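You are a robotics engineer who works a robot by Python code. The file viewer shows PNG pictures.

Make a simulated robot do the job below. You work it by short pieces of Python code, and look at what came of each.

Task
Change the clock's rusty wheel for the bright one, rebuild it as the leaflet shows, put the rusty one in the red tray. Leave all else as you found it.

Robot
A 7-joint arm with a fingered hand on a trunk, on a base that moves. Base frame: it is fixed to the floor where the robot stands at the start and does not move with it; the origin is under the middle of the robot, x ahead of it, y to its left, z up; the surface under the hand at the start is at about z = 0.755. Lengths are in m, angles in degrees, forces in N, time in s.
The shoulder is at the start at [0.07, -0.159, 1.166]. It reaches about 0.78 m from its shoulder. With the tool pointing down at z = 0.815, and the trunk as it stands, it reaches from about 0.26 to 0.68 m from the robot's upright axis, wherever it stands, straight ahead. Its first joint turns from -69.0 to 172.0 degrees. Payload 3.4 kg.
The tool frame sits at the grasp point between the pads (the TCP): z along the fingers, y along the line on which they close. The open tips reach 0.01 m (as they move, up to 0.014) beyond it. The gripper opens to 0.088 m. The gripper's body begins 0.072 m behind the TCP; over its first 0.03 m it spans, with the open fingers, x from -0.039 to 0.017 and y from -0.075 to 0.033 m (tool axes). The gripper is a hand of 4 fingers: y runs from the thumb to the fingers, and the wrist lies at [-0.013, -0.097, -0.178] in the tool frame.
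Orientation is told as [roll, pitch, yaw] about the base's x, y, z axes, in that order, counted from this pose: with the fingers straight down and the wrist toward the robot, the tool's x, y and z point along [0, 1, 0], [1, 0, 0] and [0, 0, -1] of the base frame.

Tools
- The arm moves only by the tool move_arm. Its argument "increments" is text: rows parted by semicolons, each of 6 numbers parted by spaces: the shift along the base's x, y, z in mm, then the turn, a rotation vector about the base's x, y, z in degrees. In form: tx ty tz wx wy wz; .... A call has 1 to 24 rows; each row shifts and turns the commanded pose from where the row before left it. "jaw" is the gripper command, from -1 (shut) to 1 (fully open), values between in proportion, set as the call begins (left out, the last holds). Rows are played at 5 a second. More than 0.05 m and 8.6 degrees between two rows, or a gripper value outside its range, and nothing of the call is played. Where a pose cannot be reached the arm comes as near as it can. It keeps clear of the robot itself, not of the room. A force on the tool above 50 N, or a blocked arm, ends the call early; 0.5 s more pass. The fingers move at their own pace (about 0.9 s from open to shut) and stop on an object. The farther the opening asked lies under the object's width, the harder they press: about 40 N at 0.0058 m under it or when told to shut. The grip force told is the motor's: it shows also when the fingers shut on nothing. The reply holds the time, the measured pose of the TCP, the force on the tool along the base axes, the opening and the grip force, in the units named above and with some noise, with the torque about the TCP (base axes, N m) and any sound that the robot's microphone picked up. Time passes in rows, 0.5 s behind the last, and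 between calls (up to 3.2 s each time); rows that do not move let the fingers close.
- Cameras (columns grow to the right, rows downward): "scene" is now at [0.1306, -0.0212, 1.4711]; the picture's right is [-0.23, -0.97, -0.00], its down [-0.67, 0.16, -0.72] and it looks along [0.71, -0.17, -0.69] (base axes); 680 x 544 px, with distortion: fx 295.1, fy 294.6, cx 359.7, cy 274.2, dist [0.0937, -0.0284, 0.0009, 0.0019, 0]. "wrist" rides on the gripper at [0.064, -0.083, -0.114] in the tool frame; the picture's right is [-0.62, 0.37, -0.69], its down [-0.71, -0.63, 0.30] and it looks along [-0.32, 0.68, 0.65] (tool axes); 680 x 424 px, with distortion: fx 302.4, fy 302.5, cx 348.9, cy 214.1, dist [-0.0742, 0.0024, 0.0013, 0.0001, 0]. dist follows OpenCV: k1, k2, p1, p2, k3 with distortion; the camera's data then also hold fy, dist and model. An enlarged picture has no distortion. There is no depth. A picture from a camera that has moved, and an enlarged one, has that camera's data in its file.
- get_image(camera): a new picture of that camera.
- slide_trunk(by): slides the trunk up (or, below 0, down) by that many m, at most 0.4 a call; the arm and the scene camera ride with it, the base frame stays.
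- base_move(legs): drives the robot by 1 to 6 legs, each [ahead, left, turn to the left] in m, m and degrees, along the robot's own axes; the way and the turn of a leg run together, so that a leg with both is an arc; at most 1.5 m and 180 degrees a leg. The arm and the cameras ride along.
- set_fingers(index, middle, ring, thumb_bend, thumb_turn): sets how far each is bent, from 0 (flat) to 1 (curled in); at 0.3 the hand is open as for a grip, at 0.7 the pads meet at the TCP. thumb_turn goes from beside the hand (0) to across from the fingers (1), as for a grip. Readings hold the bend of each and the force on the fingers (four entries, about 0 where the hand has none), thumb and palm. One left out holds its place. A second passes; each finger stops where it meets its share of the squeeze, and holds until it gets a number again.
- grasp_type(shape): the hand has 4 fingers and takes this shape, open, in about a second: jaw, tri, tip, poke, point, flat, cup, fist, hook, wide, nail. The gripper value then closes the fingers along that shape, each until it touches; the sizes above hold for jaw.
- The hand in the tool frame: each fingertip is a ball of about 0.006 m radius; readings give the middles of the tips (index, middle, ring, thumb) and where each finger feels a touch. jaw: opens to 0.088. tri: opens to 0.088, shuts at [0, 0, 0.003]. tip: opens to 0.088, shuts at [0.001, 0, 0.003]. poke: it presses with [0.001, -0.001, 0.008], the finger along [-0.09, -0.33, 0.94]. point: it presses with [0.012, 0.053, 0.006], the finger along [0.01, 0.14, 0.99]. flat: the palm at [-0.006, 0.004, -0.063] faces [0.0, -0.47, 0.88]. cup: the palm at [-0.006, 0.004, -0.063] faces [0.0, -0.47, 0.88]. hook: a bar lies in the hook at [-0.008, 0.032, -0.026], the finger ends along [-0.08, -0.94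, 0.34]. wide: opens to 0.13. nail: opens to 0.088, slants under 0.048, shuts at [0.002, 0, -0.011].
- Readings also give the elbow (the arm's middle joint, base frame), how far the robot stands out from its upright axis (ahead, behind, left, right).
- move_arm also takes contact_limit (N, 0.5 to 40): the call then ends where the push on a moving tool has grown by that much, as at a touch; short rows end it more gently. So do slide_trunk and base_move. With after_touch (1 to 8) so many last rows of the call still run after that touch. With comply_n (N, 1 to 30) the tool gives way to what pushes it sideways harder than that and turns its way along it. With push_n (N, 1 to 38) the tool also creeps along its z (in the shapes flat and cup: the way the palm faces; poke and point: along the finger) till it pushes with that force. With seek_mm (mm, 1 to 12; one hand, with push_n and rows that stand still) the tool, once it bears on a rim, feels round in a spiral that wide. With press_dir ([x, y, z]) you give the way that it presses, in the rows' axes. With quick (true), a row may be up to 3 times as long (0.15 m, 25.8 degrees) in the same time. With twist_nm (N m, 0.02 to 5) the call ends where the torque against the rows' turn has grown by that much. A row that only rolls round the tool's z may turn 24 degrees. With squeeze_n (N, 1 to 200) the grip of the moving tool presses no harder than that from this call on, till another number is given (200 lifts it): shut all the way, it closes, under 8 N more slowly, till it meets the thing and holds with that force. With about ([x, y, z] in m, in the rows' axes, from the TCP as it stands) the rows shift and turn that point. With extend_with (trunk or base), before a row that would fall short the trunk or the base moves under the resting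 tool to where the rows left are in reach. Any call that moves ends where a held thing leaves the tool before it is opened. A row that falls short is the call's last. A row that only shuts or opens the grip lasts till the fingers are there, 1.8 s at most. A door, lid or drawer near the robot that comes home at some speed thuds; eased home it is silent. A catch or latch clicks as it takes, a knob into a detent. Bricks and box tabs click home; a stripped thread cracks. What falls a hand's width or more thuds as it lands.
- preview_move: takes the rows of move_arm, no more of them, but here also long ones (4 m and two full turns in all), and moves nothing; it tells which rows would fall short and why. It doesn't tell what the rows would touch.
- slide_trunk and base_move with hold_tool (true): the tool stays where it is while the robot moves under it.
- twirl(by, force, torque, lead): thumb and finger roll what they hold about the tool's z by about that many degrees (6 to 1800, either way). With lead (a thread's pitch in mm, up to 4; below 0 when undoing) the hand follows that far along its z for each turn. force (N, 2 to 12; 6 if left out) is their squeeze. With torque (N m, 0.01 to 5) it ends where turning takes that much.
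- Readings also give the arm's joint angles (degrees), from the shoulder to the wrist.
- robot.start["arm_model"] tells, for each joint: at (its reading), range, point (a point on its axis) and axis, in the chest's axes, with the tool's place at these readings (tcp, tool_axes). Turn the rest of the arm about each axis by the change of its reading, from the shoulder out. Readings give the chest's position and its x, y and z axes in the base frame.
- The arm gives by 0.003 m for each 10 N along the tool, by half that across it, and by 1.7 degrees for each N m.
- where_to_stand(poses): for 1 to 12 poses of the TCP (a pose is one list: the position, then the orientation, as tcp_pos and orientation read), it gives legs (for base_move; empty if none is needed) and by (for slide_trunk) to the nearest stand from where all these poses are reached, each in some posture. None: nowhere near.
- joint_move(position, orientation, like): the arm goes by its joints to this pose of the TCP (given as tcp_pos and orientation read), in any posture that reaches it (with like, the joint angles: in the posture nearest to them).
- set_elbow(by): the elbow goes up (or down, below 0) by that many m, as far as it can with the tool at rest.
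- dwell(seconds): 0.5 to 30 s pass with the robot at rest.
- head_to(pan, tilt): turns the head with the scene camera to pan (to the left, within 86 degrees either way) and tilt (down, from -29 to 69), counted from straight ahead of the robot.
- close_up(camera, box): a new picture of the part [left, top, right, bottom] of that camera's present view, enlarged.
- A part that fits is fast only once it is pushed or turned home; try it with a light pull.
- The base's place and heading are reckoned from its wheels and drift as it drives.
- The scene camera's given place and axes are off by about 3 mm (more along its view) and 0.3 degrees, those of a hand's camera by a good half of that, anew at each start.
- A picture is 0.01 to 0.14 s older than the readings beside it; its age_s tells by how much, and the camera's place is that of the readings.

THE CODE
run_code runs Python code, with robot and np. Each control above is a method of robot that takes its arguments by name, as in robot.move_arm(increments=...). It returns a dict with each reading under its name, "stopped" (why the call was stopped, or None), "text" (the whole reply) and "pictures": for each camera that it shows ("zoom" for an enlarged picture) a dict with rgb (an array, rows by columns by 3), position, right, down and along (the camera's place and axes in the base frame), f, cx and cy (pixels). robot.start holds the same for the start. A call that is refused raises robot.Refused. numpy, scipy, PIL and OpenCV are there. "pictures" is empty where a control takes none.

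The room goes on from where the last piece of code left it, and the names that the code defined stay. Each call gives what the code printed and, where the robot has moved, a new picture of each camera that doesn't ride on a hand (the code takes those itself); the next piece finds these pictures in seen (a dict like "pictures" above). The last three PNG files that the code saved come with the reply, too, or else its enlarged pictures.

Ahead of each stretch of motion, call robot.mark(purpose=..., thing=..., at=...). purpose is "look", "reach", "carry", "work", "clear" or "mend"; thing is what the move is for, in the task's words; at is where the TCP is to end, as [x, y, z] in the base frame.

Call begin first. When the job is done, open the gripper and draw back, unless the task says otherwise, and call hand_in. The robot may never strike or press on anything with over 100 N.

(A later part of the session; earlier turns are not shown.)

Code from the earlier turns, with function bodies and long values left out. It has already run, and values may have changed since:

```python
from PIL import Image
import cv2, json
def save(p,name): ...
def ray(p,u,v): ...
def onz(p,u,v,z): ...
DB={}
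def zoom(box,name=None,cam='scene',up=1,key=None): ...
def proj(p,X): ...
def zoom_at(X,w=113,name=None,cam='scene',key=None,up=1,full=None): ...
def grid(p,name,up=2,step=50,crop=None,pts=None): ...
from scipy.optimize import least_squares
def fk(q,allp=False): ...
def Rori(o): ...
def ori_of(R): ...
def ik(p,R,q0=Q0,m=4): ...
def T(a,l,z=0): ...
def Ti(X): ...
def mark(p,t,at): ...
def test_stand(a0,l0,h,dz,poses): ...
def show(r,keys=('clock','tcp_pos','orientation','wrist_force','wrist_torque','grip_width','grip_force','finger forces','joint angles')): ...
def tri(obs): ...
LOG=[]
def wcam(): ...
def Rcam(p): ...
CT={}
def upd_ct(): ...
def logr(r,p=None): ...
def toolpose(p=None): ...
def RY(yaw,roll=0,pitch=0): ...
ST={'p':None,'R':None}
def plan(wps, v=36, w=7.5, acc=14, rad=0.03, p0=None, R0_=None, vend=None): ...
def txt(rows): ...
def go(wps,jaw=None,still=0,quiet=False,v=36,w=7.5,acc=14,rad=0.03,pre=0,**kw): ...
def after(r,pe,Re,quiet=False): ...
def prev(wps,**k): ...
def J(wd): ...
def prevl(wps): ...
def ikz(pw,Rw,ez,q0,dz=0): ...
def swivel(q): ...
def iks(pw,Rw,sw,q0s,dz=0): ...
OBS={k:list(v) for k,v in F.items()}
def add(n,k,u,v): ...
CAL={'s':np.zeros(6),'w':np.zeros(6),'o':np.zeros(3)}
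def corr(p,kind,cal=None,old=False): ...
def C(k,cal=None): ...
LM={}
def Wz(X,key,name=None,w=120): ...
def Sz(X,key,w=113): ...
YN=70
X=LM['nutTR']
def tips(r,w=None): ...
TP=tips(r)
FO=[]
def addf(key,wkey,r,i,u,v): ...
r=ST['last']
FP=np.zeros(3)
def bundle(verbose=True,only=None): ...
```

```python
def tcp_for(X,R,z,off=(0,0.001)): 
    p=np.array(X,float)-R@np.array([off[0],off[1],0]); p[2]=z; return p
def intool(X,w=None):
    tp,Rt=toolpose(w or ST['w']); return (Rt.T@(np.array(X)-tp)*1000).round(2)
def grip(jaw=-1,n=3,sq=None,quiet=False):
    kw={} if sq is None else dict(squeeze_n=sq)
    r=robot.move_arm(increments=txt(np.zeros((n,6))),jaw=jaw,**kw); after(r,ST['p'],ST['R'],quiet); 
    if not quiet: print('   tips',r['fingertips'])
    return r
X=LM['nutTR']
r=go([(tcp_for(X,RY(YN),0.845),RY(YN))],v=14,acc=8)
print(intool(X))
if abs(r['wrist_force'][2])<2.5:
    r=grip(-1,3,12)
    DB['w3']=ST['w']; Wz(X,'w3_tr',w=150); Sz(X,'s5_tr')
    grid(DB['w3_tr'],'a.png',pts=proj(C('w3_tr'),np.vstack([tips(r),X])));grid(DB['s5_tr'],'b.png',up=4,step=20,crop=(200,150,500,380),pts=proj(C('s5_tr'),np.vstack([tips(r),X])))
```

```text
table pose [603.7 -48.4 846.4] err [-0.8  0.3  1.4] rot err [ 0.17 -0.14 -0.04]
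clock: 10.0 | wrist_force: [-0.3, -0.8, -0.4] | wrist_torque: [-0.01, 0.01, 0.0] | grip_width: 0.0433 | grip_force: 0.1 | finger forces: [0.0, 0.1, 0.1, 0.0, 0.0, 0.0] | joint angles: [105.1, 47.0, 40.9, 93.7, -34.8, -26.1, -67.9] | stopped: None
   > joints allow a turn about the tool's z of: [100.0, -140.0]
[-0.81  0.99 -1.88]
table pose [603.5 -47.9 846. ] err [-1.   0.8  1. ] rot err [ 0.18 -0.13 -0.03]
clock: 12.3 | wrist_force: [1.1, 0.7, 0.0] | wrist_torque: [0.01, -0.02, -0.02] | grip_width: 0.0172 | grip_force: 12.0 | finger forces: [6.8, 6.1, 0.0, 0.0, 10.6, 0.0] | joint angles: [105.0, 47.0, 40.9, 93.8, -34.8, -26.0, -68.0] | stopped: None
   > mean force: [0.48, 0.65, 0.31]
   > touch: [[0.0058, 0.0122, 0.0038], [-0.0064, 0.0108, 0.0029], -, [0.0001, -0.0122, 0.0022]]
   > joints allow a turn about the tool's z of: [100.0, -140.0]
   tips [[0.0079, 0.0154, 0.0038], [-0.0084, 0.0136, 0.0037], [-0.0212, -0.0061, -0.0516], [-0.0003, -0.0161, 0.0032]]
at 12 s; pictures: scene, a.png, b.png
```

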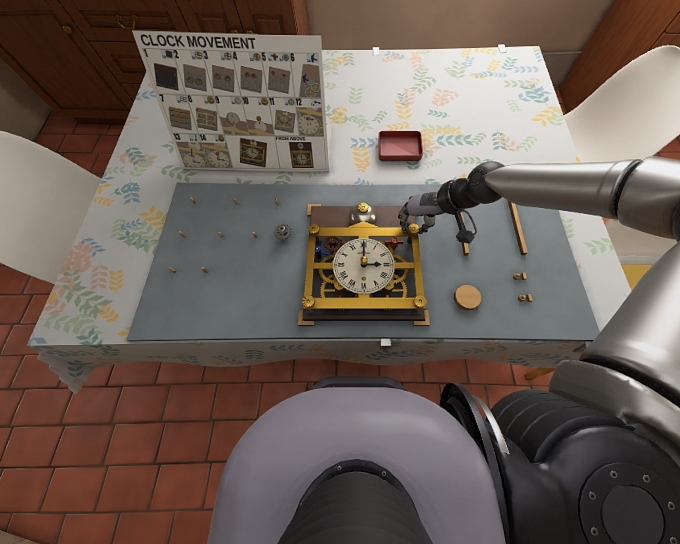

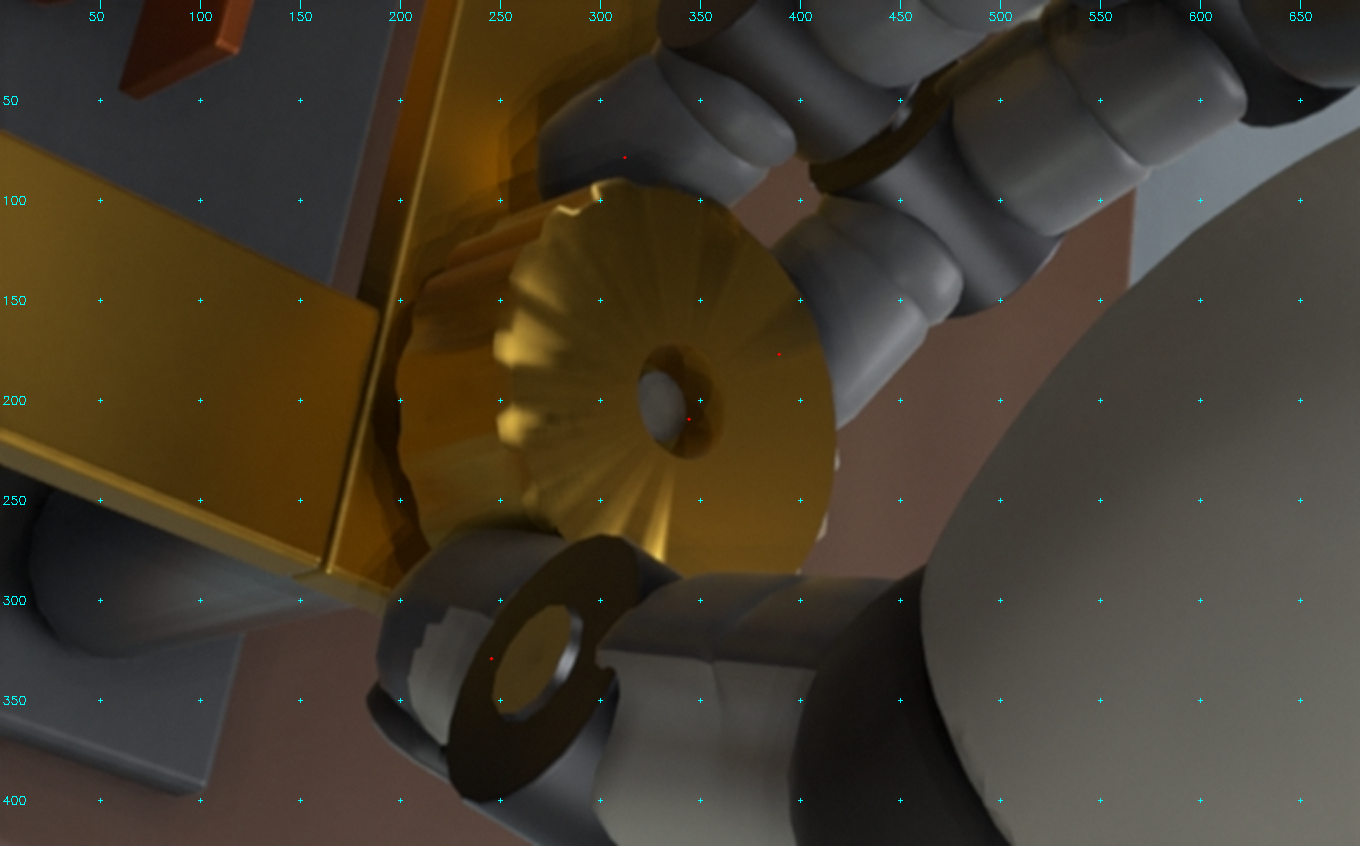

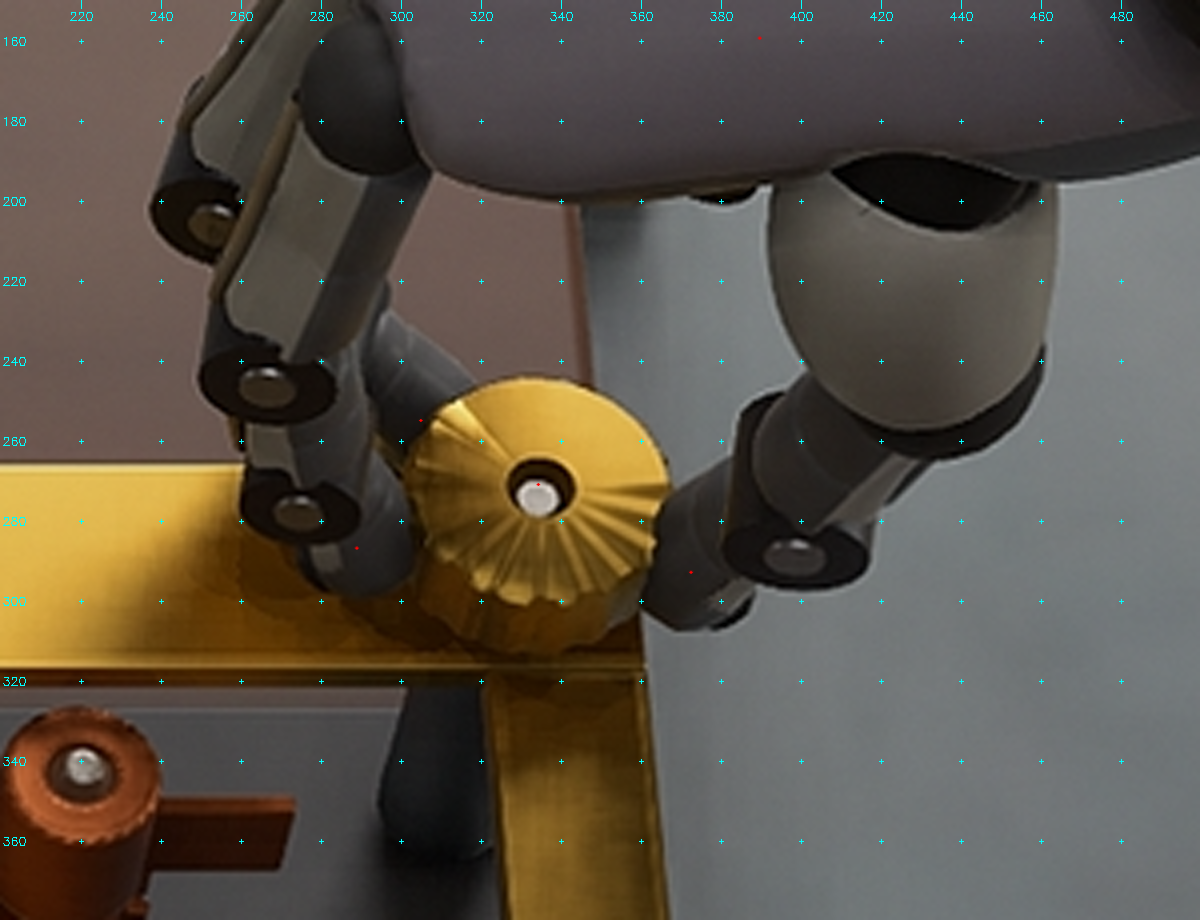

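```python
PICK={}
PICK['TR']=dict(cmd=ST['p'].copy(),pose=toolpose(),r=ST['last'])
mark('work','far right frame nut',ST['p']+[0,0,0.02])
r=go([(ST['p']+[0,0,0.008],None)],v=2,acc=2,still=2,contact_limit=7)
print(r['text'])
Wz(X,'w4_tr',w=150); grid(DB['w4_tr'],'a.png',up=1.5)
```

```text
table pose [603.5 -48.  846.5] err [-1.   0.7 -6.5] rot err [ 0.17 -0.1  -0.03]
clock: 13.9 | wrist_force: [1.5, 0.7, -1.8] | wrist_torque: [-0.03, 0.05, 0.0] | grip_width: 0.0166 | grip_force: 11.6 | finger forces: [6.6, 5.8, 0.0, 0.1, 10.1, 0.0] | joint angles: [105.3, 47.0, 40.7, 93.9, -34.8, -26.0, -67.9] | stopped: stopped in row 5: the force on the tool changed by as much as was asked; the commanded pose now lies on the row's line, as far along as the tool got
   > touch: [[0.0052, 0.0123, 0.0036], [-0.0053, 0.0108, 0.0025], -, [-0.0001, -0.0121, 0.0021]]
   > joints allow a turn about the tool's z of: [100.0, -140.0]
   > stopped in row 5: the force on the tool changed by as much as was asked; the commanded pose now lies on the row's line, as far along as the tool got
clock: 13.9
tcp_pos: [0.5859, -0.161, 0.8456]
orientation: [0.1, 0.0, 59.1]
wrist_force: [1.5, 0.7, -1.8]
wrist_torque: [-0.03, 0.05, 0.0]
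grip_width: 0.0166
grip_force: 11.6
shape: tri
bend: [0.61, 0.63, 1.0, 0.61, 1.0]
finger forces: [6.6, 5.8, 0.0, 0.1, 10.1, 0.0]
fingertips: [[0.0079, 0.0154, 0.0038], [-0.0084, 0.0136, 0.0037], [-0.0206, -0.0036, -0.0548], [-0.0003, -0.0161, 0.0032]]
touch: [[0.0052, 0.0123, 0.0036], [-0.0053, 0.0108, 0.0025], -, [-0.0001, -0.0121, 0.0021]]
joint angles: [105.3, 47.0, 40.7, 93.9, -34.8, -26.0, -67.9]
elbow: [0.3261, -0.3326, 1.1991]
joints allow a turn about the tool's z of: [100.0, -140.0]
trunk travel left (down, up): [-0.79, 0.05]
robot x, y, heading: [0.126, 0.0624, -11.0]
stands out: [0.54, 0.251, 0.257, 0.429]
chest position: [0.1254, 0.0603, 1.1681]
chest axes: [[0.982, -0.1887, -0.0012], [0.1887, 0.982, 0.0012], [0.001, -0.0014, 1.0]]
head pan, tilt: [0.0, 66.0]
stopped in row 5: the force on the tool changed by as much as was asked; the commanded pose now lies on the row's line, as far along as the tool got
at 14 s; pictures: scene, a.png
```

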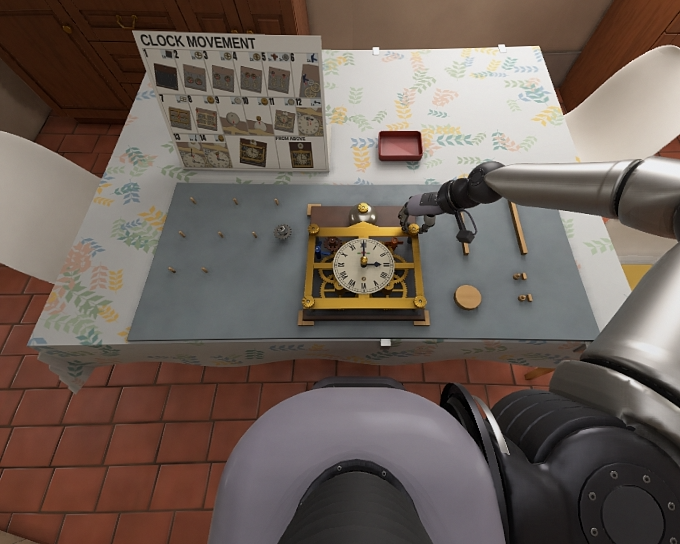

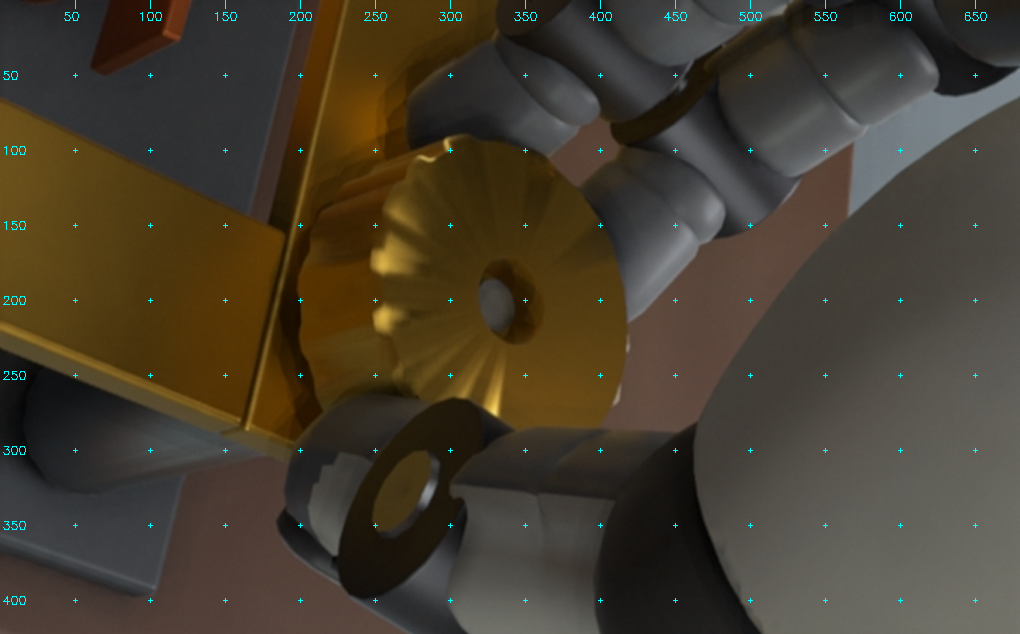

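```python
ST['p']=np.r_[PICK['TR']['cmd'][:2],ST['p'][2]]; ST['R']=RY(YN)
r=robot.move_arm(increments=txt(np.array([[0,0,0,0,0,0]]+[[0,0,2,0,0,0]]*8+[[0]*6]*2)),jaw=-1,squeeze_n=20,contact_limit=13)
after(r,ST['p']+[0,0,0.016],ST['R']); print(r['fingertips'])
Wz(X,'w4_tr',w=150); grid(DB['w4_tr'],'a.png',up=1.5)
```

```text
table pose [603.6 -48.2 846.6] err [ -0.8   0.5 -15.9] rot err [ 0.15 -0.15 -0.08]
clock: 15.8 | wrist_force: [1.8, 0.3, -4.4] | wrist_torque: [0.02, -0.02, -0.01] | grip_width: 0.0135 | grip_force: 19.8 | finger forces: [11.4, 12.0, 0.0, 0.0, 17.7, 0.1] | joint angles: [105.7, 47.1, 40.4, 94.2, -34.8, -25.9, -67.7] | stopped: stopped in row 7: the force on the tool changed by as much as was asked; the commanded pose now lies on the row's line, as far along as the tool got
   > touch: [[0.0067, 0.0138, 0.0043], [-0.0053, 0.0117, 0.0042], -, [0.0013, -0.0109, 0.0019]]
   > joints allow a turn about the tool's z of: [100.0, -140.0]
   > stopped in row 7: the force on the tool changed by as much as was asked; the commanded pose now lies on the row's line, as far along as the tool got
[[0.0079, 0.0154, 0.0038], [-0.0066, 0.014, 0.0046], [-0.0217, -0.0024, -0.0552], [0.0009, -0.0149, 0.0014]]
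at 16 s; pictures: scene, a.png
```

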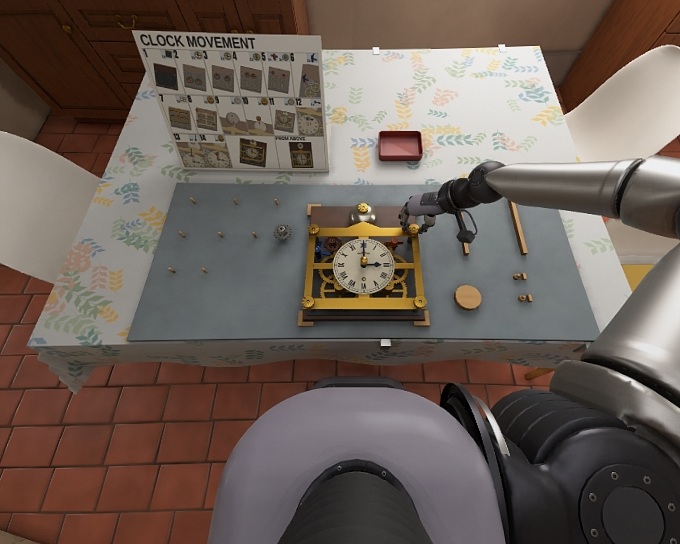

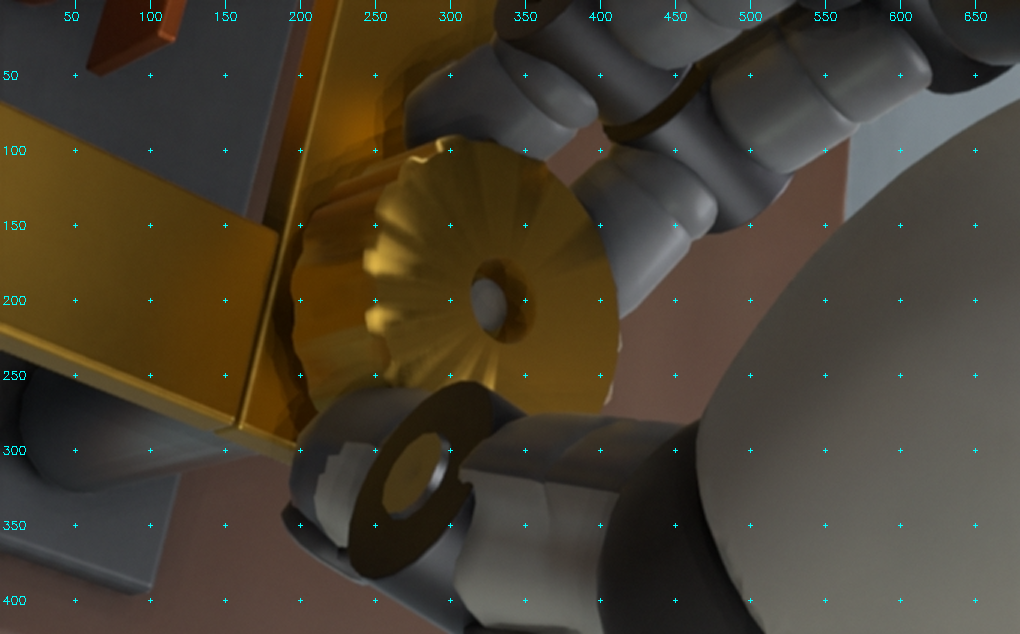

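```python
ST['p']=np.r_[PICK['TR']['cmd'][:2],ST['p'][2]]; ST['R']=RY(YN)
r=robot.move_arm(increments=txt(np.array([[0,0,0,0,0,4.]]*7+[[0]*6]*2)),twist_nm=0.18)
after(r,ST['p'],RY(YN+28)); print(r['fingertips'],r['orientation'])
Wz(X,'w5_tr',w=150); grid(DB['w5_tr'],'a.png',up=1.5); Sz(X,'s5_tr');grid(DB['s5_tr'],'b.png',up=4,step=20,crop=(200,150,500,380))
```

```text
table pose [604.  -48.6 847.7] err [-0.5  0.1  1.1] rot err [0.46 0.14 0.1 ]
clock: 17.7 | wrist_force: [2.1, 2.0, -5.8] | wrist_torque: [-0.05, -0.04, -0.03] | grip_width: 0.0139 | grip_force: 19.8 | finger forces: [11.0, 13.1, 0.0, 0.0, 19.6, 0.0] | joint angles: [96.5, 42.6, 51.7, 79.1, -31.8, -51.5, -94.2] | stopped: None
   > mean force: [2.18, 2.48, -5.31]
   > touch: [[0.0044, 0.0122, 0.0042], [-0.0041, 0.0112, 0.0041], -, [0.0009, -0.0119, 0.0028]]
   > joints allow a turn about the tool's z of: [130.0, -110.0]
[[0.0046, 0.0146, 0.0038], [-0.007, 0.0127, 0.0039], [-0.0217, -0.0024, -0.0552], [0.0009, -0.0149, 0.0014]] [0.1, -0.5, 87.3]
at 18 s; pictures: scene, a.png, b.png
```

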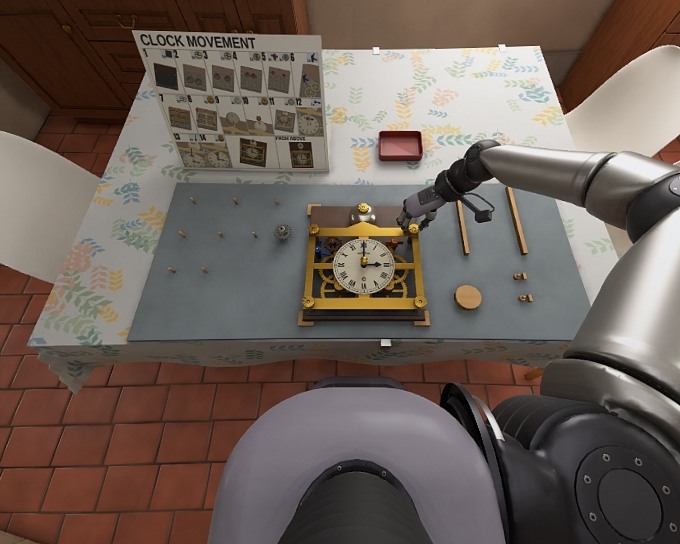

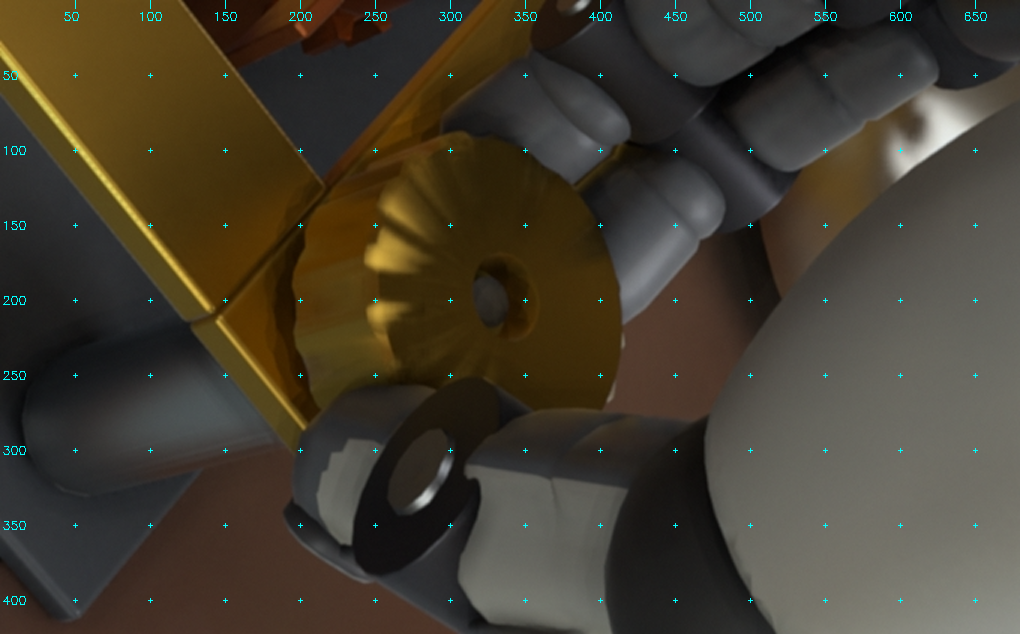

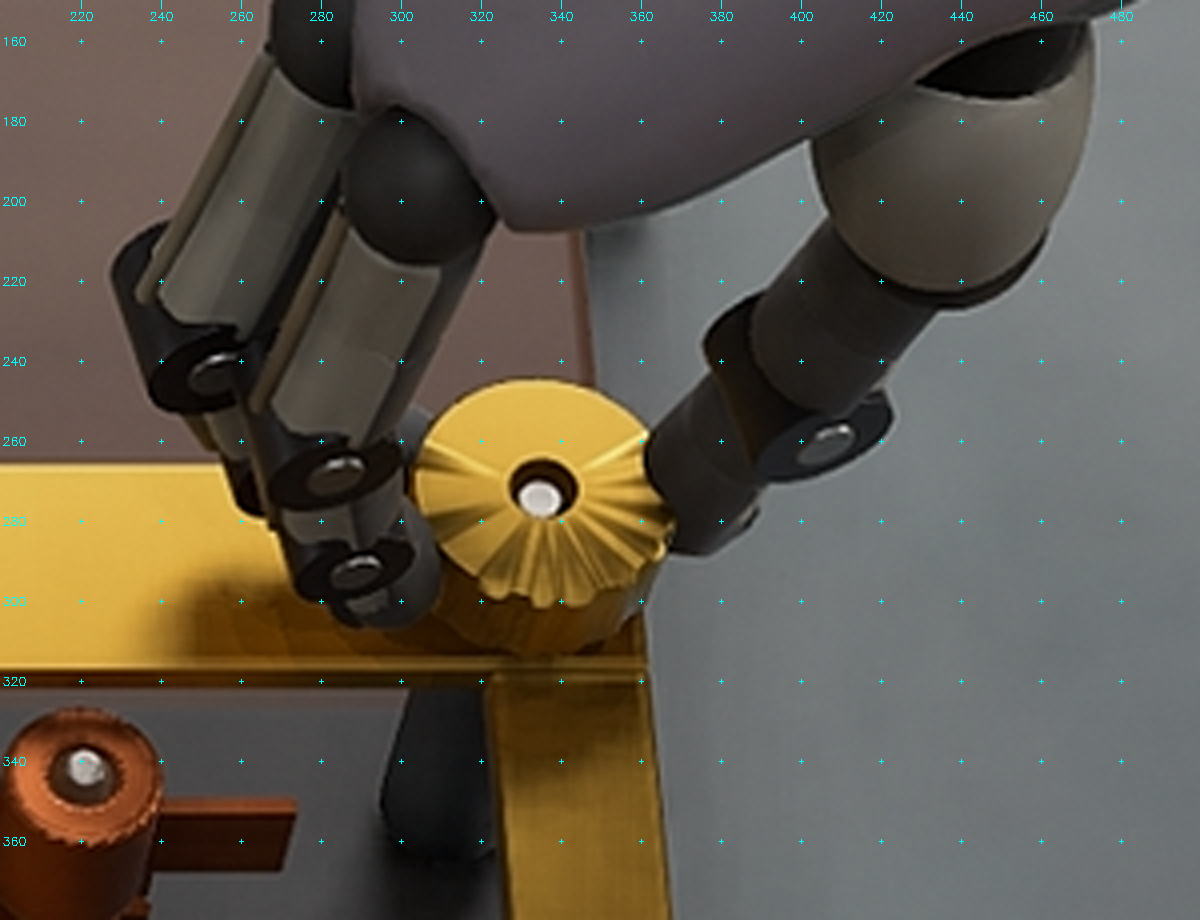

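```python
def crop(k,u,v,h=45,up=7):
    im=DB[k]['rgb']; M=np.array([[up,0,-(u-h)*up],[0,up,-(v-h)*up]],float)
    c=cv2.warpAffine(im,M,(2*h*up,2*h*up),flags=cv2.INTER_CUBIC).astype(float)
    c=np.clip(c*(200/np.percentile(c,99.5)),0,255).astype(np.uint8)
    for i in range(0,2*h+1,10):
        for j in range(0,2*h+1,10): cv2.drawMarker(c,(i*up,j*up),(0,255,255),0,5,1)
    return c
Image.fromarray(np.hstack([crop('w4_tr',335,201,40),crop('w5_tr',337,198.5,40)])).save('a.png')
Image.fromarray(np.hstack([crop('s4_tr',345.2,272,20,14),crop('s5_tr',335.7,272,20,14)])).save('b.png')
```

```text
at 18 s; pictures: a.png, b.png
```

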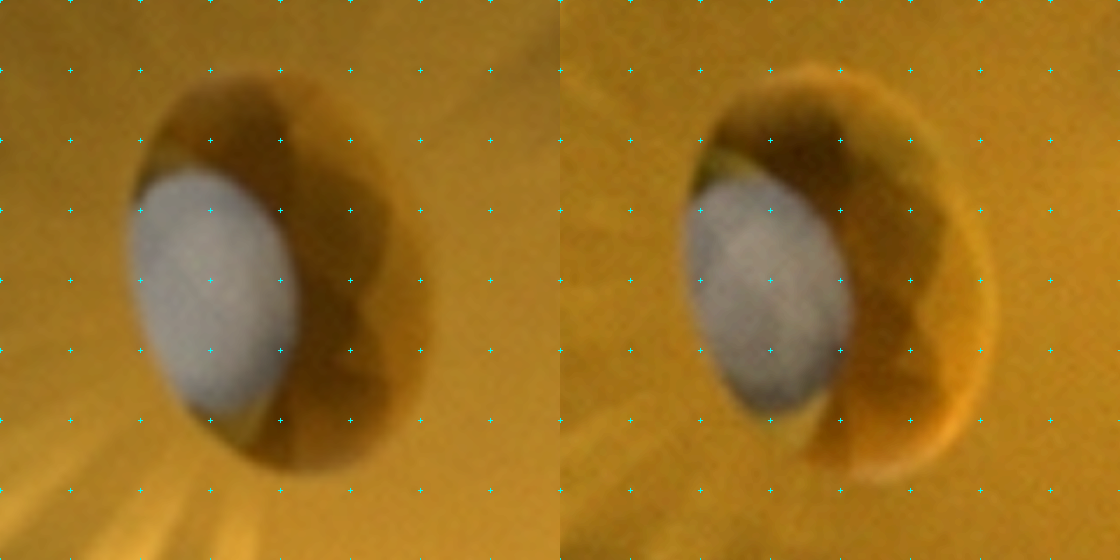

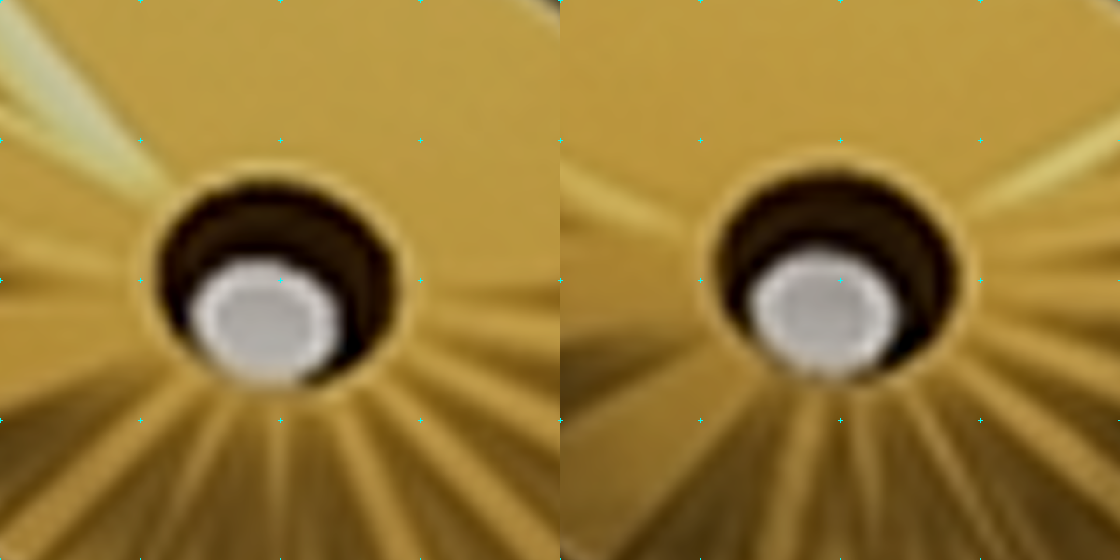

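```python
rows=np.array([[0,0,0,0,0,0]]+[[0,0,1.2,0,0,-4.]]*7+[[0,0,2.5,0,0,0]]*6+[[0]*6]*2)
r=robot.move_arm(increments=txt(rows),jaw=-1,squeeze_n=30,contact_limit=22)
after(r,ST['p']+[0,0,rows[:,2].sum()/1000],RY(YN)); print(r['fingertips'],r['orientation'])
tp,Rt=toolpose(); Wz(tp,'w6_tr',w=150); grid(DB['w6_tr'],'a.png',up=1.5); Sz(X,'s6_tr');grid(DB['s6_tr'],'b.png',up=4,step=20,crop=(200,150,500,380))
```

```text
table pose [603.  -46.8 857.9] err [ -1.5   1.8 -12. ] rot err [ 0.24 -0.16  0.01]
clock: 20.7 | wrist_force: [-2.9, 0.8, 6.2] | wrist_torque: [0.01, -0.09, 0.01] | grip_width: 0.003 | grip_force: 29.9 | finger forces: [0.0, 0.0, 0.0, 0.0, 0.1, 0.0] | joint angles: [107.7, 47.1, 39.5, 95.1, -34.3, -26.5, -67.3] | stopped: stopped in row 13: the force on the tool changed by as much as was asked; the commanded pose now lies on the row's line, as far along as the tool got
   > joints allow a turn about the tool's z of: [100.0, -140.0]
   > stopped in row 13: the force on the tool changed by as much as was asked; the commanded pose now lies on the row's line, as far along as the tool got
[[0.0041, -0.0063, -0.0018], [-0.0082, 0.0078, 0.0032], [-0.0217, -0.0024, -0.0552], [-0.0048, 0.0036, -0.0041]] [-0.1, -0.2, 59.2]
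at 21 s; pictures: scene, a.png, b.png
```

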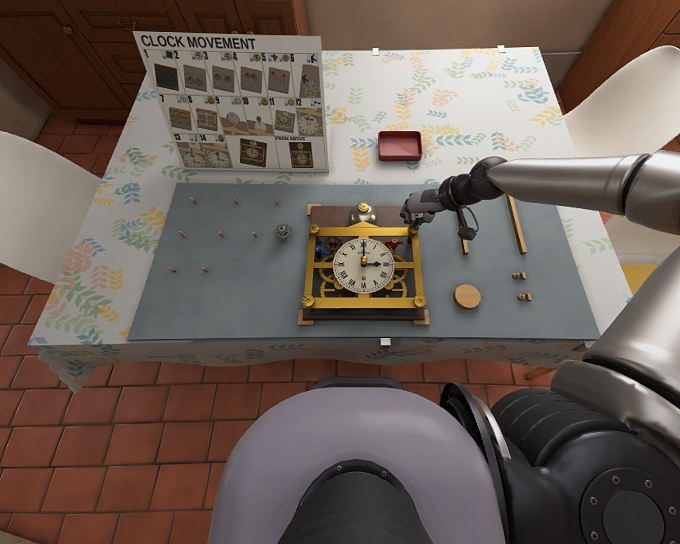

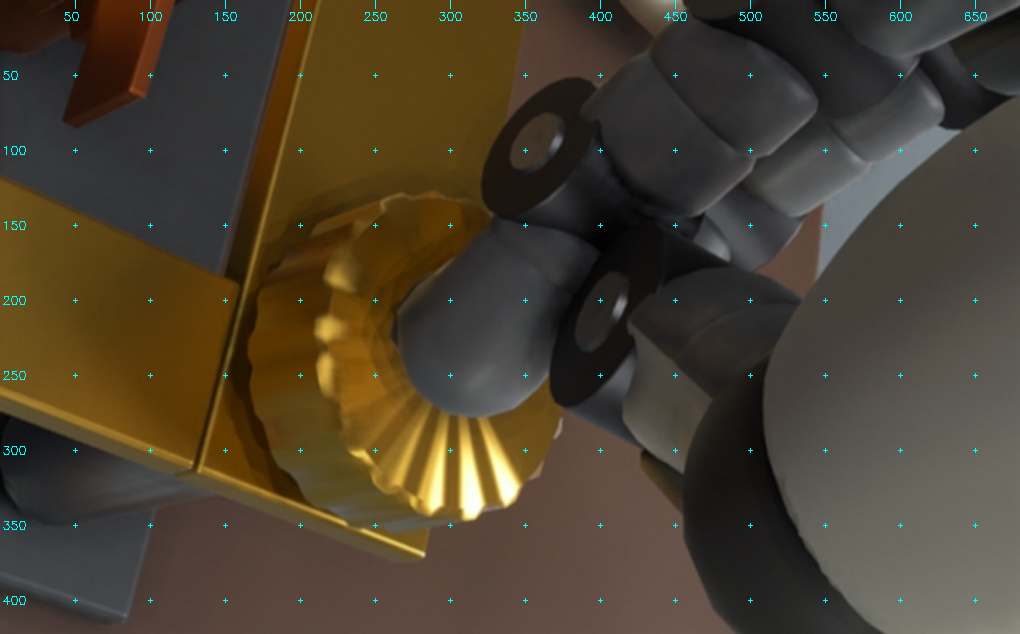

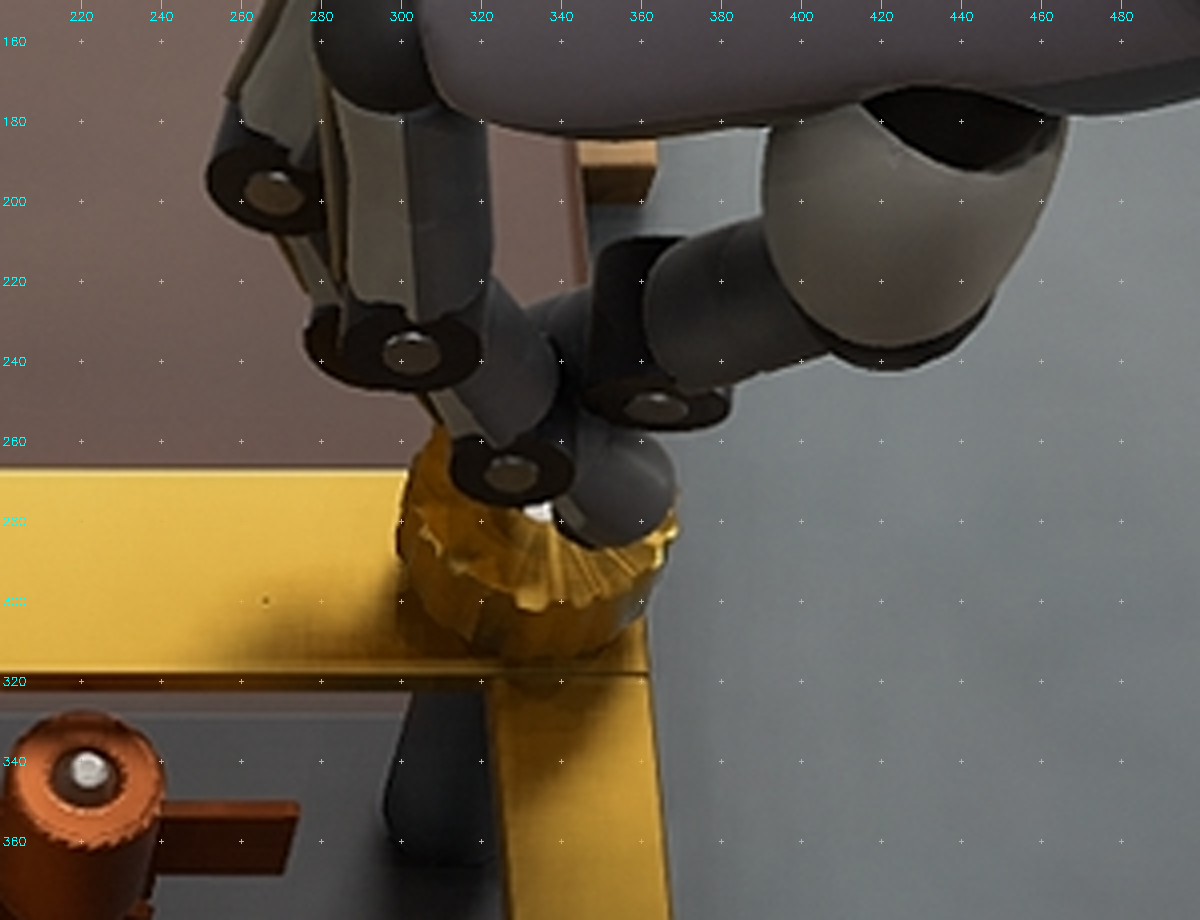

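```python
mark('mend','far right frame nut',np.r_[X[:2],0.845])
r=go([(np.r_[X[:2],0.866],RY(YN))],jaw=J(0.044),v=8,acc=8,squeeze_n=10)
r=robot.grasp_type(shape='tip'); after(r,ST['p'],ST['R']); print(r['fingertips'])
r=go([(np.r_[X[:2],0.858],RY(YN)),(np.r_[X[:2],0.8445],RY(YN))],jaw=J(0.040),v=5,acc=5,still=1); print(r['fingertips'],intool(X))
DB['w7']=ST['w']; Wz(X,'w7_tr',w=150); Sz(X,'s7_tr')
grid(DB['w7_tr'],'a.png',pts=proj(C('w7_tr'),np.vstack([tips(r),X])));grid(DB['s7_tr'],'b.png',up=4,step=20,crop=(200,150,500,380),pts=proj(C('s7_tr'),np.vstack([tips(r),X])))
```

```text
table pose [606.8 -48.9 861.6] err [ 2.  -1.1 -4.4] rot err [-0.19  0.08 -0.01]
clock: 21.7 | wrist_force: [0.0, 0.4, 0.1] | wrist_torque: [-0.02, -0.02, 0.02] | grip_width: 0.0416 | grip_force: 0.1 | finger forces: [0.0, 0.1, 0.1, 0.1, 0.0, 0.0] | joint angles: [108.8, 46.8, 39.1, 94.8, -34.3, -27.3, -66.7] | stopped: None
   > joints allow a turn about the tool's z of: [90.0, -140.0]
table pose [606.9 -48.9 861.8] err [ 2.  -1.2 -4.2] rot err [-0.22  0.06 -0.  ]
clock: 22.6 | wrist_force: [-0.3, 1.3, -0.6] | wrist_torque: [0.01, -0.01, -0.01] | grip_width: 0.0817 | grip_force: 0.2 | finger forces: [0.1, 0.1, 0.1, 0.0, 0.0, 0.0] | joint angles: [108.8, 46.7, 39.1, 94.8, -34.3, -27.3, -66.7] | stopped: None
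[[0.0013, 0.048, 0.0018], [-0.0071, -0.002, -0.0371], [-0.0212, -0.0068, -0.0473], [0.0, -0.051, 0.0006]]
table pose [606.  -49.2 845.5] err [ 1.2 -1.5  1. ] rot err [ 0.07 -0.4  -0.02]
clock: 24.5 | wrist_force: [-0.8, 0.0, 6.0] | wrist_torque: [0.16, -0.1, 0.02] | grip_width: 0.0391 | grip_force: 0.0 | finger forces: [6.9, 0.1, 0.0, 0.0, 0.0, 0.1] | joint angles: [104.9, 46.5, 40.7, 93.0, -33.6, -26.1, -69.1] | stopped: None
   > touch: [[0.0022, 0.0274, 0.0101], -, -, -]
   > joints allow a turn about the tool's z of: [100.0, -140.0]
[[0.0006, 0.0248, 0.0032], [-0.0088, -0.0028, -0.0399], [-0.0212, -0.0068, -0.0473], [0.0003, -0.0273, 0.0021]] [ 1.61  1.   -2.72]
at 25 s; pictures: scene, a.png, b.png
```

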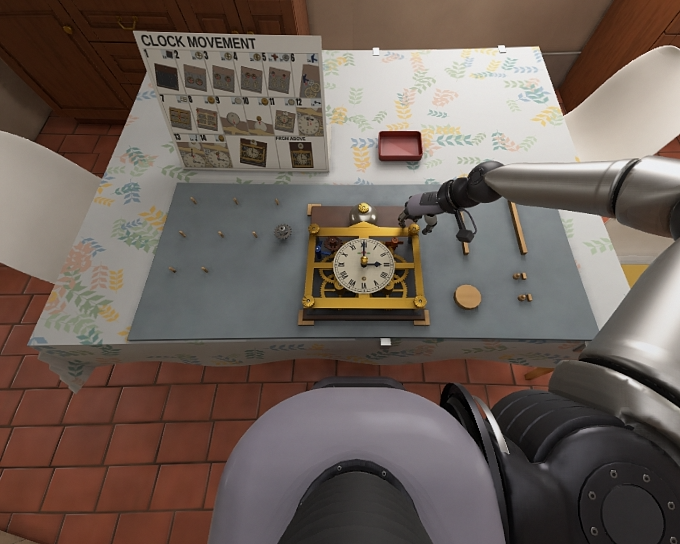

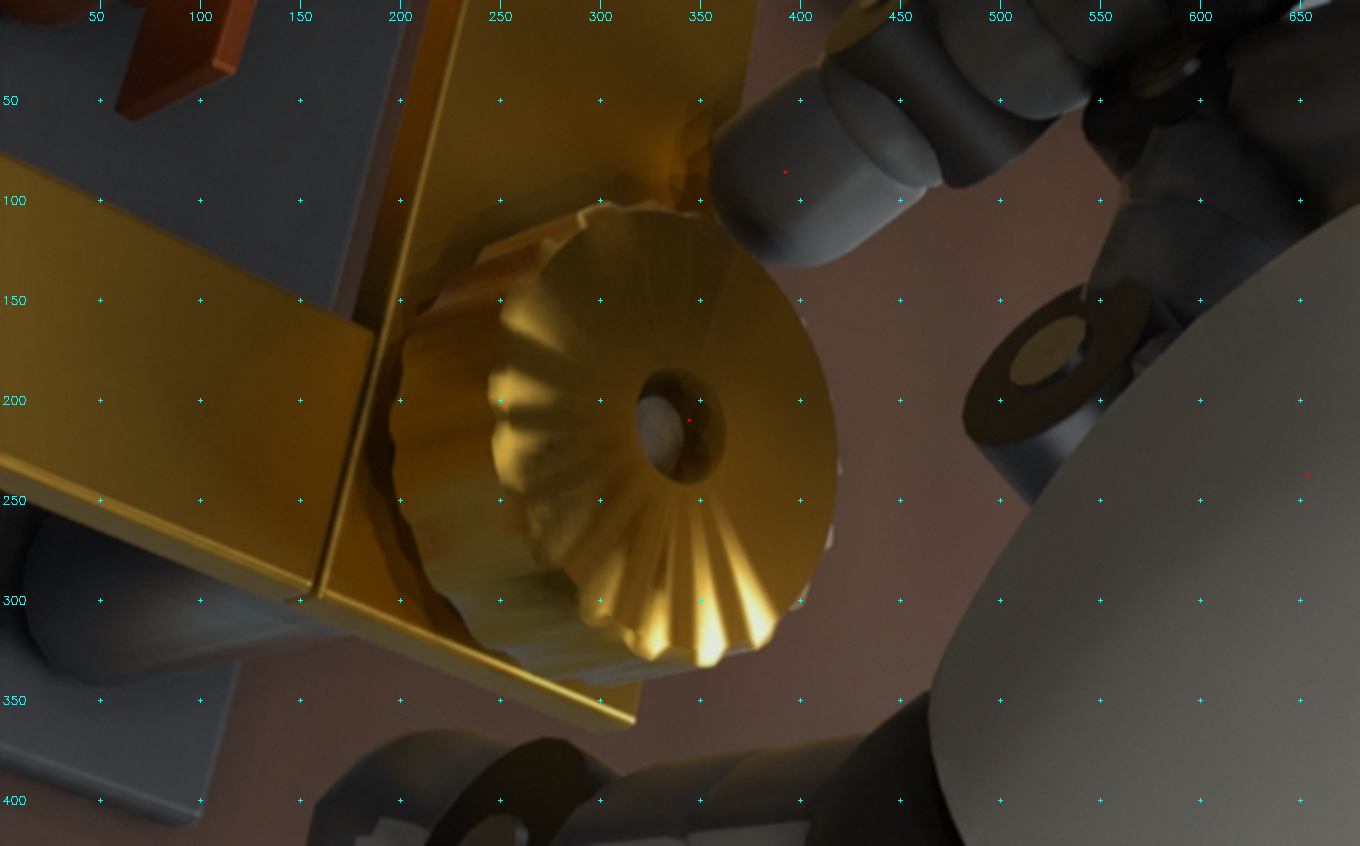

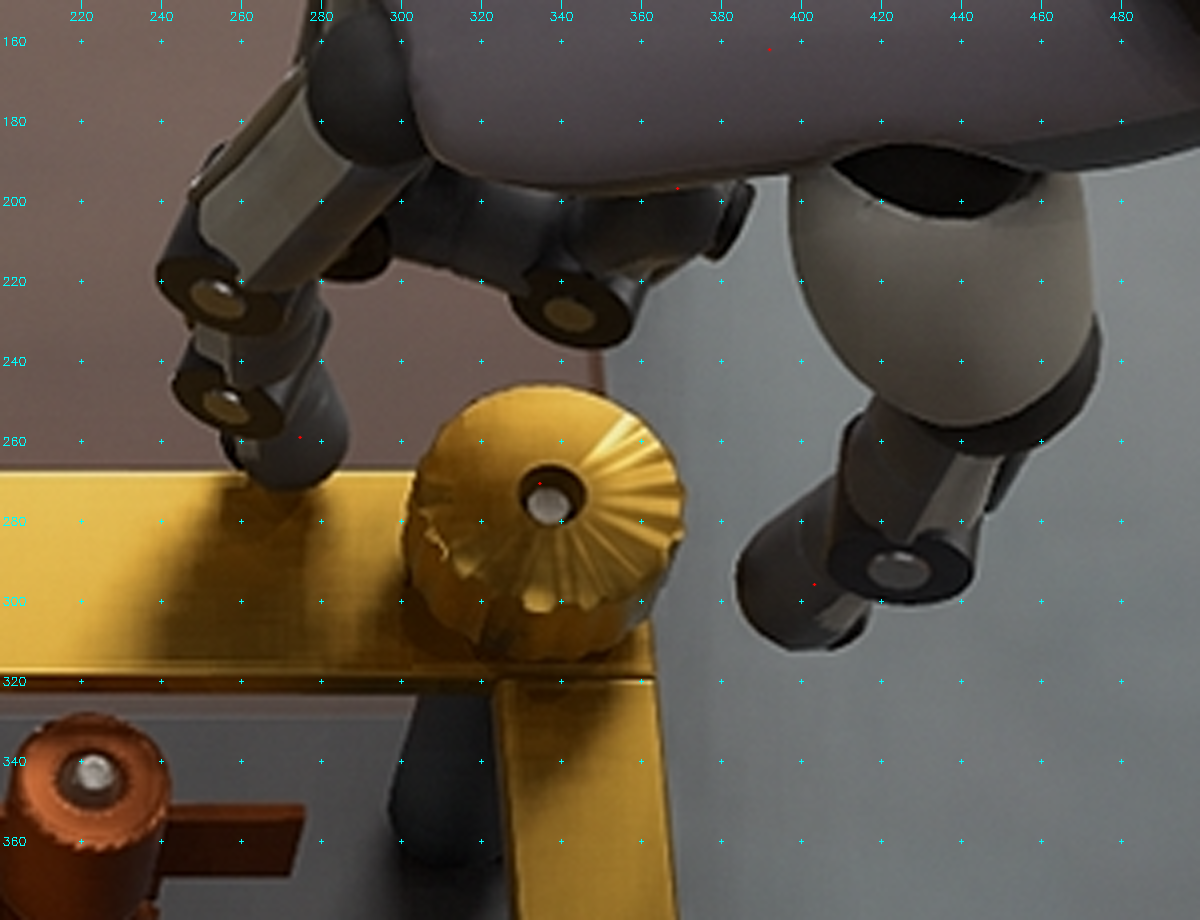

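```python
def shift(k1,k2,box):
    l,t,r_,b=box; A=cv2.cvtColor(DB[k1]['rgb'],cv2.COLOR_RGB2GRAY).astype(np.float32); B=cv2.cvtColor(DB[k2]['rgb'],cv2.COLOR_RGB2GRAY).astype(np.float32)
    m=14; res=cv2.matchTemplate(B[max(t-m,0):b+m,max(l-m,0):r_+m],A[t:b,l:r_],cv2.TM_CCOEFF_NORMED); _,mx,_,(x,y)=cv2.minMaxLoc(res)
    def sub(a,b,c): return 0.5*(a-c)/(a-2*b+c)
    dx=x+sub(res[y,x-1],res[y,x],res[y,x+1])-(l-max(l-m,0)); dy=y+sub(res[y-1,x],res[y,x],res[y+1,x])-(t-max(t-m,0))
    return dx,dy,mx
def moved(k1,k2,box,z):
    dx,dy,mx=shift(k1,k2,box); u,v=(box[0]+box[2])/2,(box[1]+box[3])/2
    return ((Ti(onz(C(k2),u+dx,v+dy,z))-Ti(onz(C(k1),u,v,z)))*1000)[:2].round(2),round(mx,3)
zoom([294,240,407,330],key='s7_bl'); zoom([324,240,437,330],key='s7_br'); zoom([235,185,348,275],key='s7_bright')
print('nutBL',moved('s2_bl','s7_bl',(50,335,120,400),0.849),'blockBL',moved('s2_bl','s7_bl',(16,470,125,525),0.77))
print('nutBR',moved('s2_br','s7_br',(545,335,615,400),0.849),'blockBR',moved('s2_br','s7_br',(530,470,645,525),0.77))
print('p6',moved('s2_bright','s7_bright',(95,275,135,325),0.77),'nutTL',moved('s2_bright','s7_bright',(435,230,500,295),0.849))
Xn,e=tri([(C('w7_tr'),340.5,213),(C('s7_tr'),337.8,273.7)]); print(Ti(Xn)*1000,e,intool(Xn))
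for z in (0.848,0.8495): print(z,intool(onz(C('w7_tr'),340.5,213,z)),intool(onz(C('s7_tr'),337.8,273.7,z)))
print(ST['last']['robot x, y, heading'],ST['last']['chest position'])
```

```text
nutBL (array([-0.49, -0.55]), 0.974) blockBL (array([-0.39, -0.45]), 0.986)
nutBR (array([-1.3 , -0.55]), 0.965) blockBR (array([-0.53, -0.42]), 0.991)
p6 (array([-0.25, -0.43]), 0.985) nutTL (array([-0.47, -1.12]), 0.958)
[603.16307145 -48.8348359  849.13962933] [np.float64(0.38), np.float64(0.38)] [ 2.79 -0.6  -3.63]
0.848 [ 1.7   0.47 -2.47] [ 2.47 -0.63 -2.48]
0.8495 [ 2.56 -0.67 -3.98] [ 3.49 -0.64 -3.99]
[0.126, 0.0624, -11.0] [0.1237, 0.0607, 1.1678]
at 25 s; pictures: 143_zoom.png, 144_zoom.png, 145_zoom.png
```

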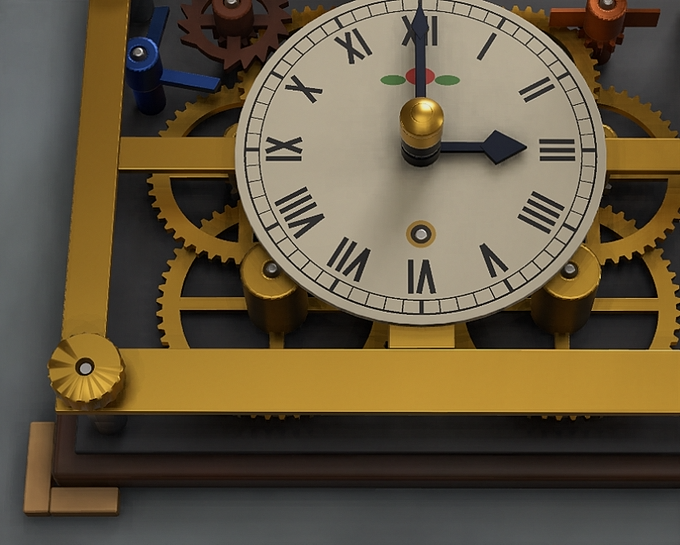

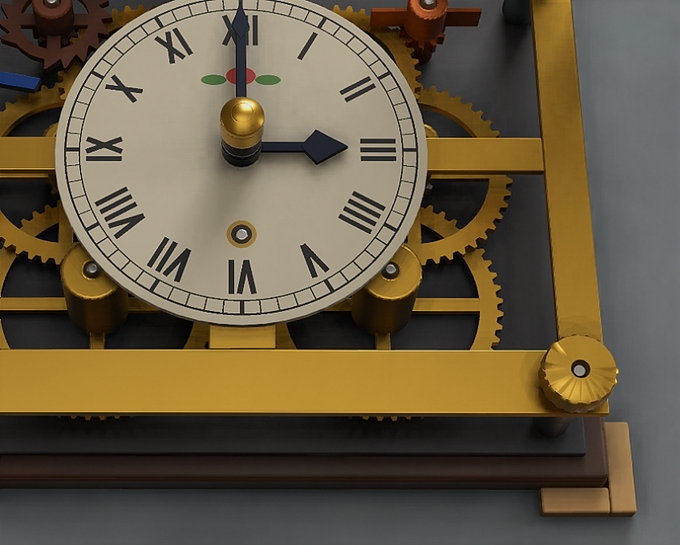

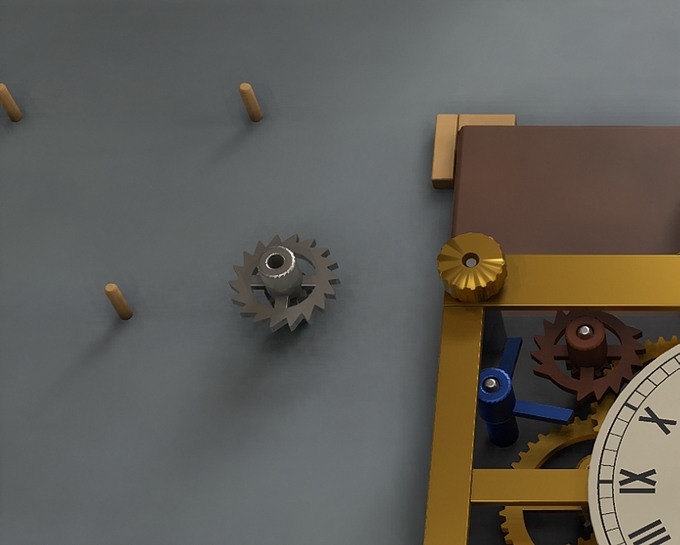

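```python
tp,Rt=toolpose()
d=Rt@np.array([0.0021,0,0]); d[2]=0.006
r=go([(ST['p']+d,None)],v=4,acc=4,still=1)
print(intool(Xn),r['fingertips'])
```

```text
table pose [604.1 -48.4 846.3] err [ 1.3 -1.4 -4.2] rot err [-0.22  0.06  0.09]
clock: 25.5 | wrist_force: [0.4, 0.4, -0.3] | wrist_torque: [0.0, 0.03, 0.03] | grip_width: 0.0403 | grip_force: 0.1 | finger forces: [0.1, 0.0, 0.1, 0.0, 0.1, 0.0] | joint angles: [106.0, 46.4, 39.7, 93.9, -34.1, -25.9, -68.2] | stopped: None
   > joints allow a turn about the tool's z of: [100.0, -140.0]
[ 0.79 -0.71 -2.79] [[0.0001, 0.0261, 0.003], [-0.0088, -0.0028, -0.0399], [-0.0212, -0.0068, -0.0473], [0.0003, -0.0273, 0.0021]]
at 26 s; pictures: scene
```

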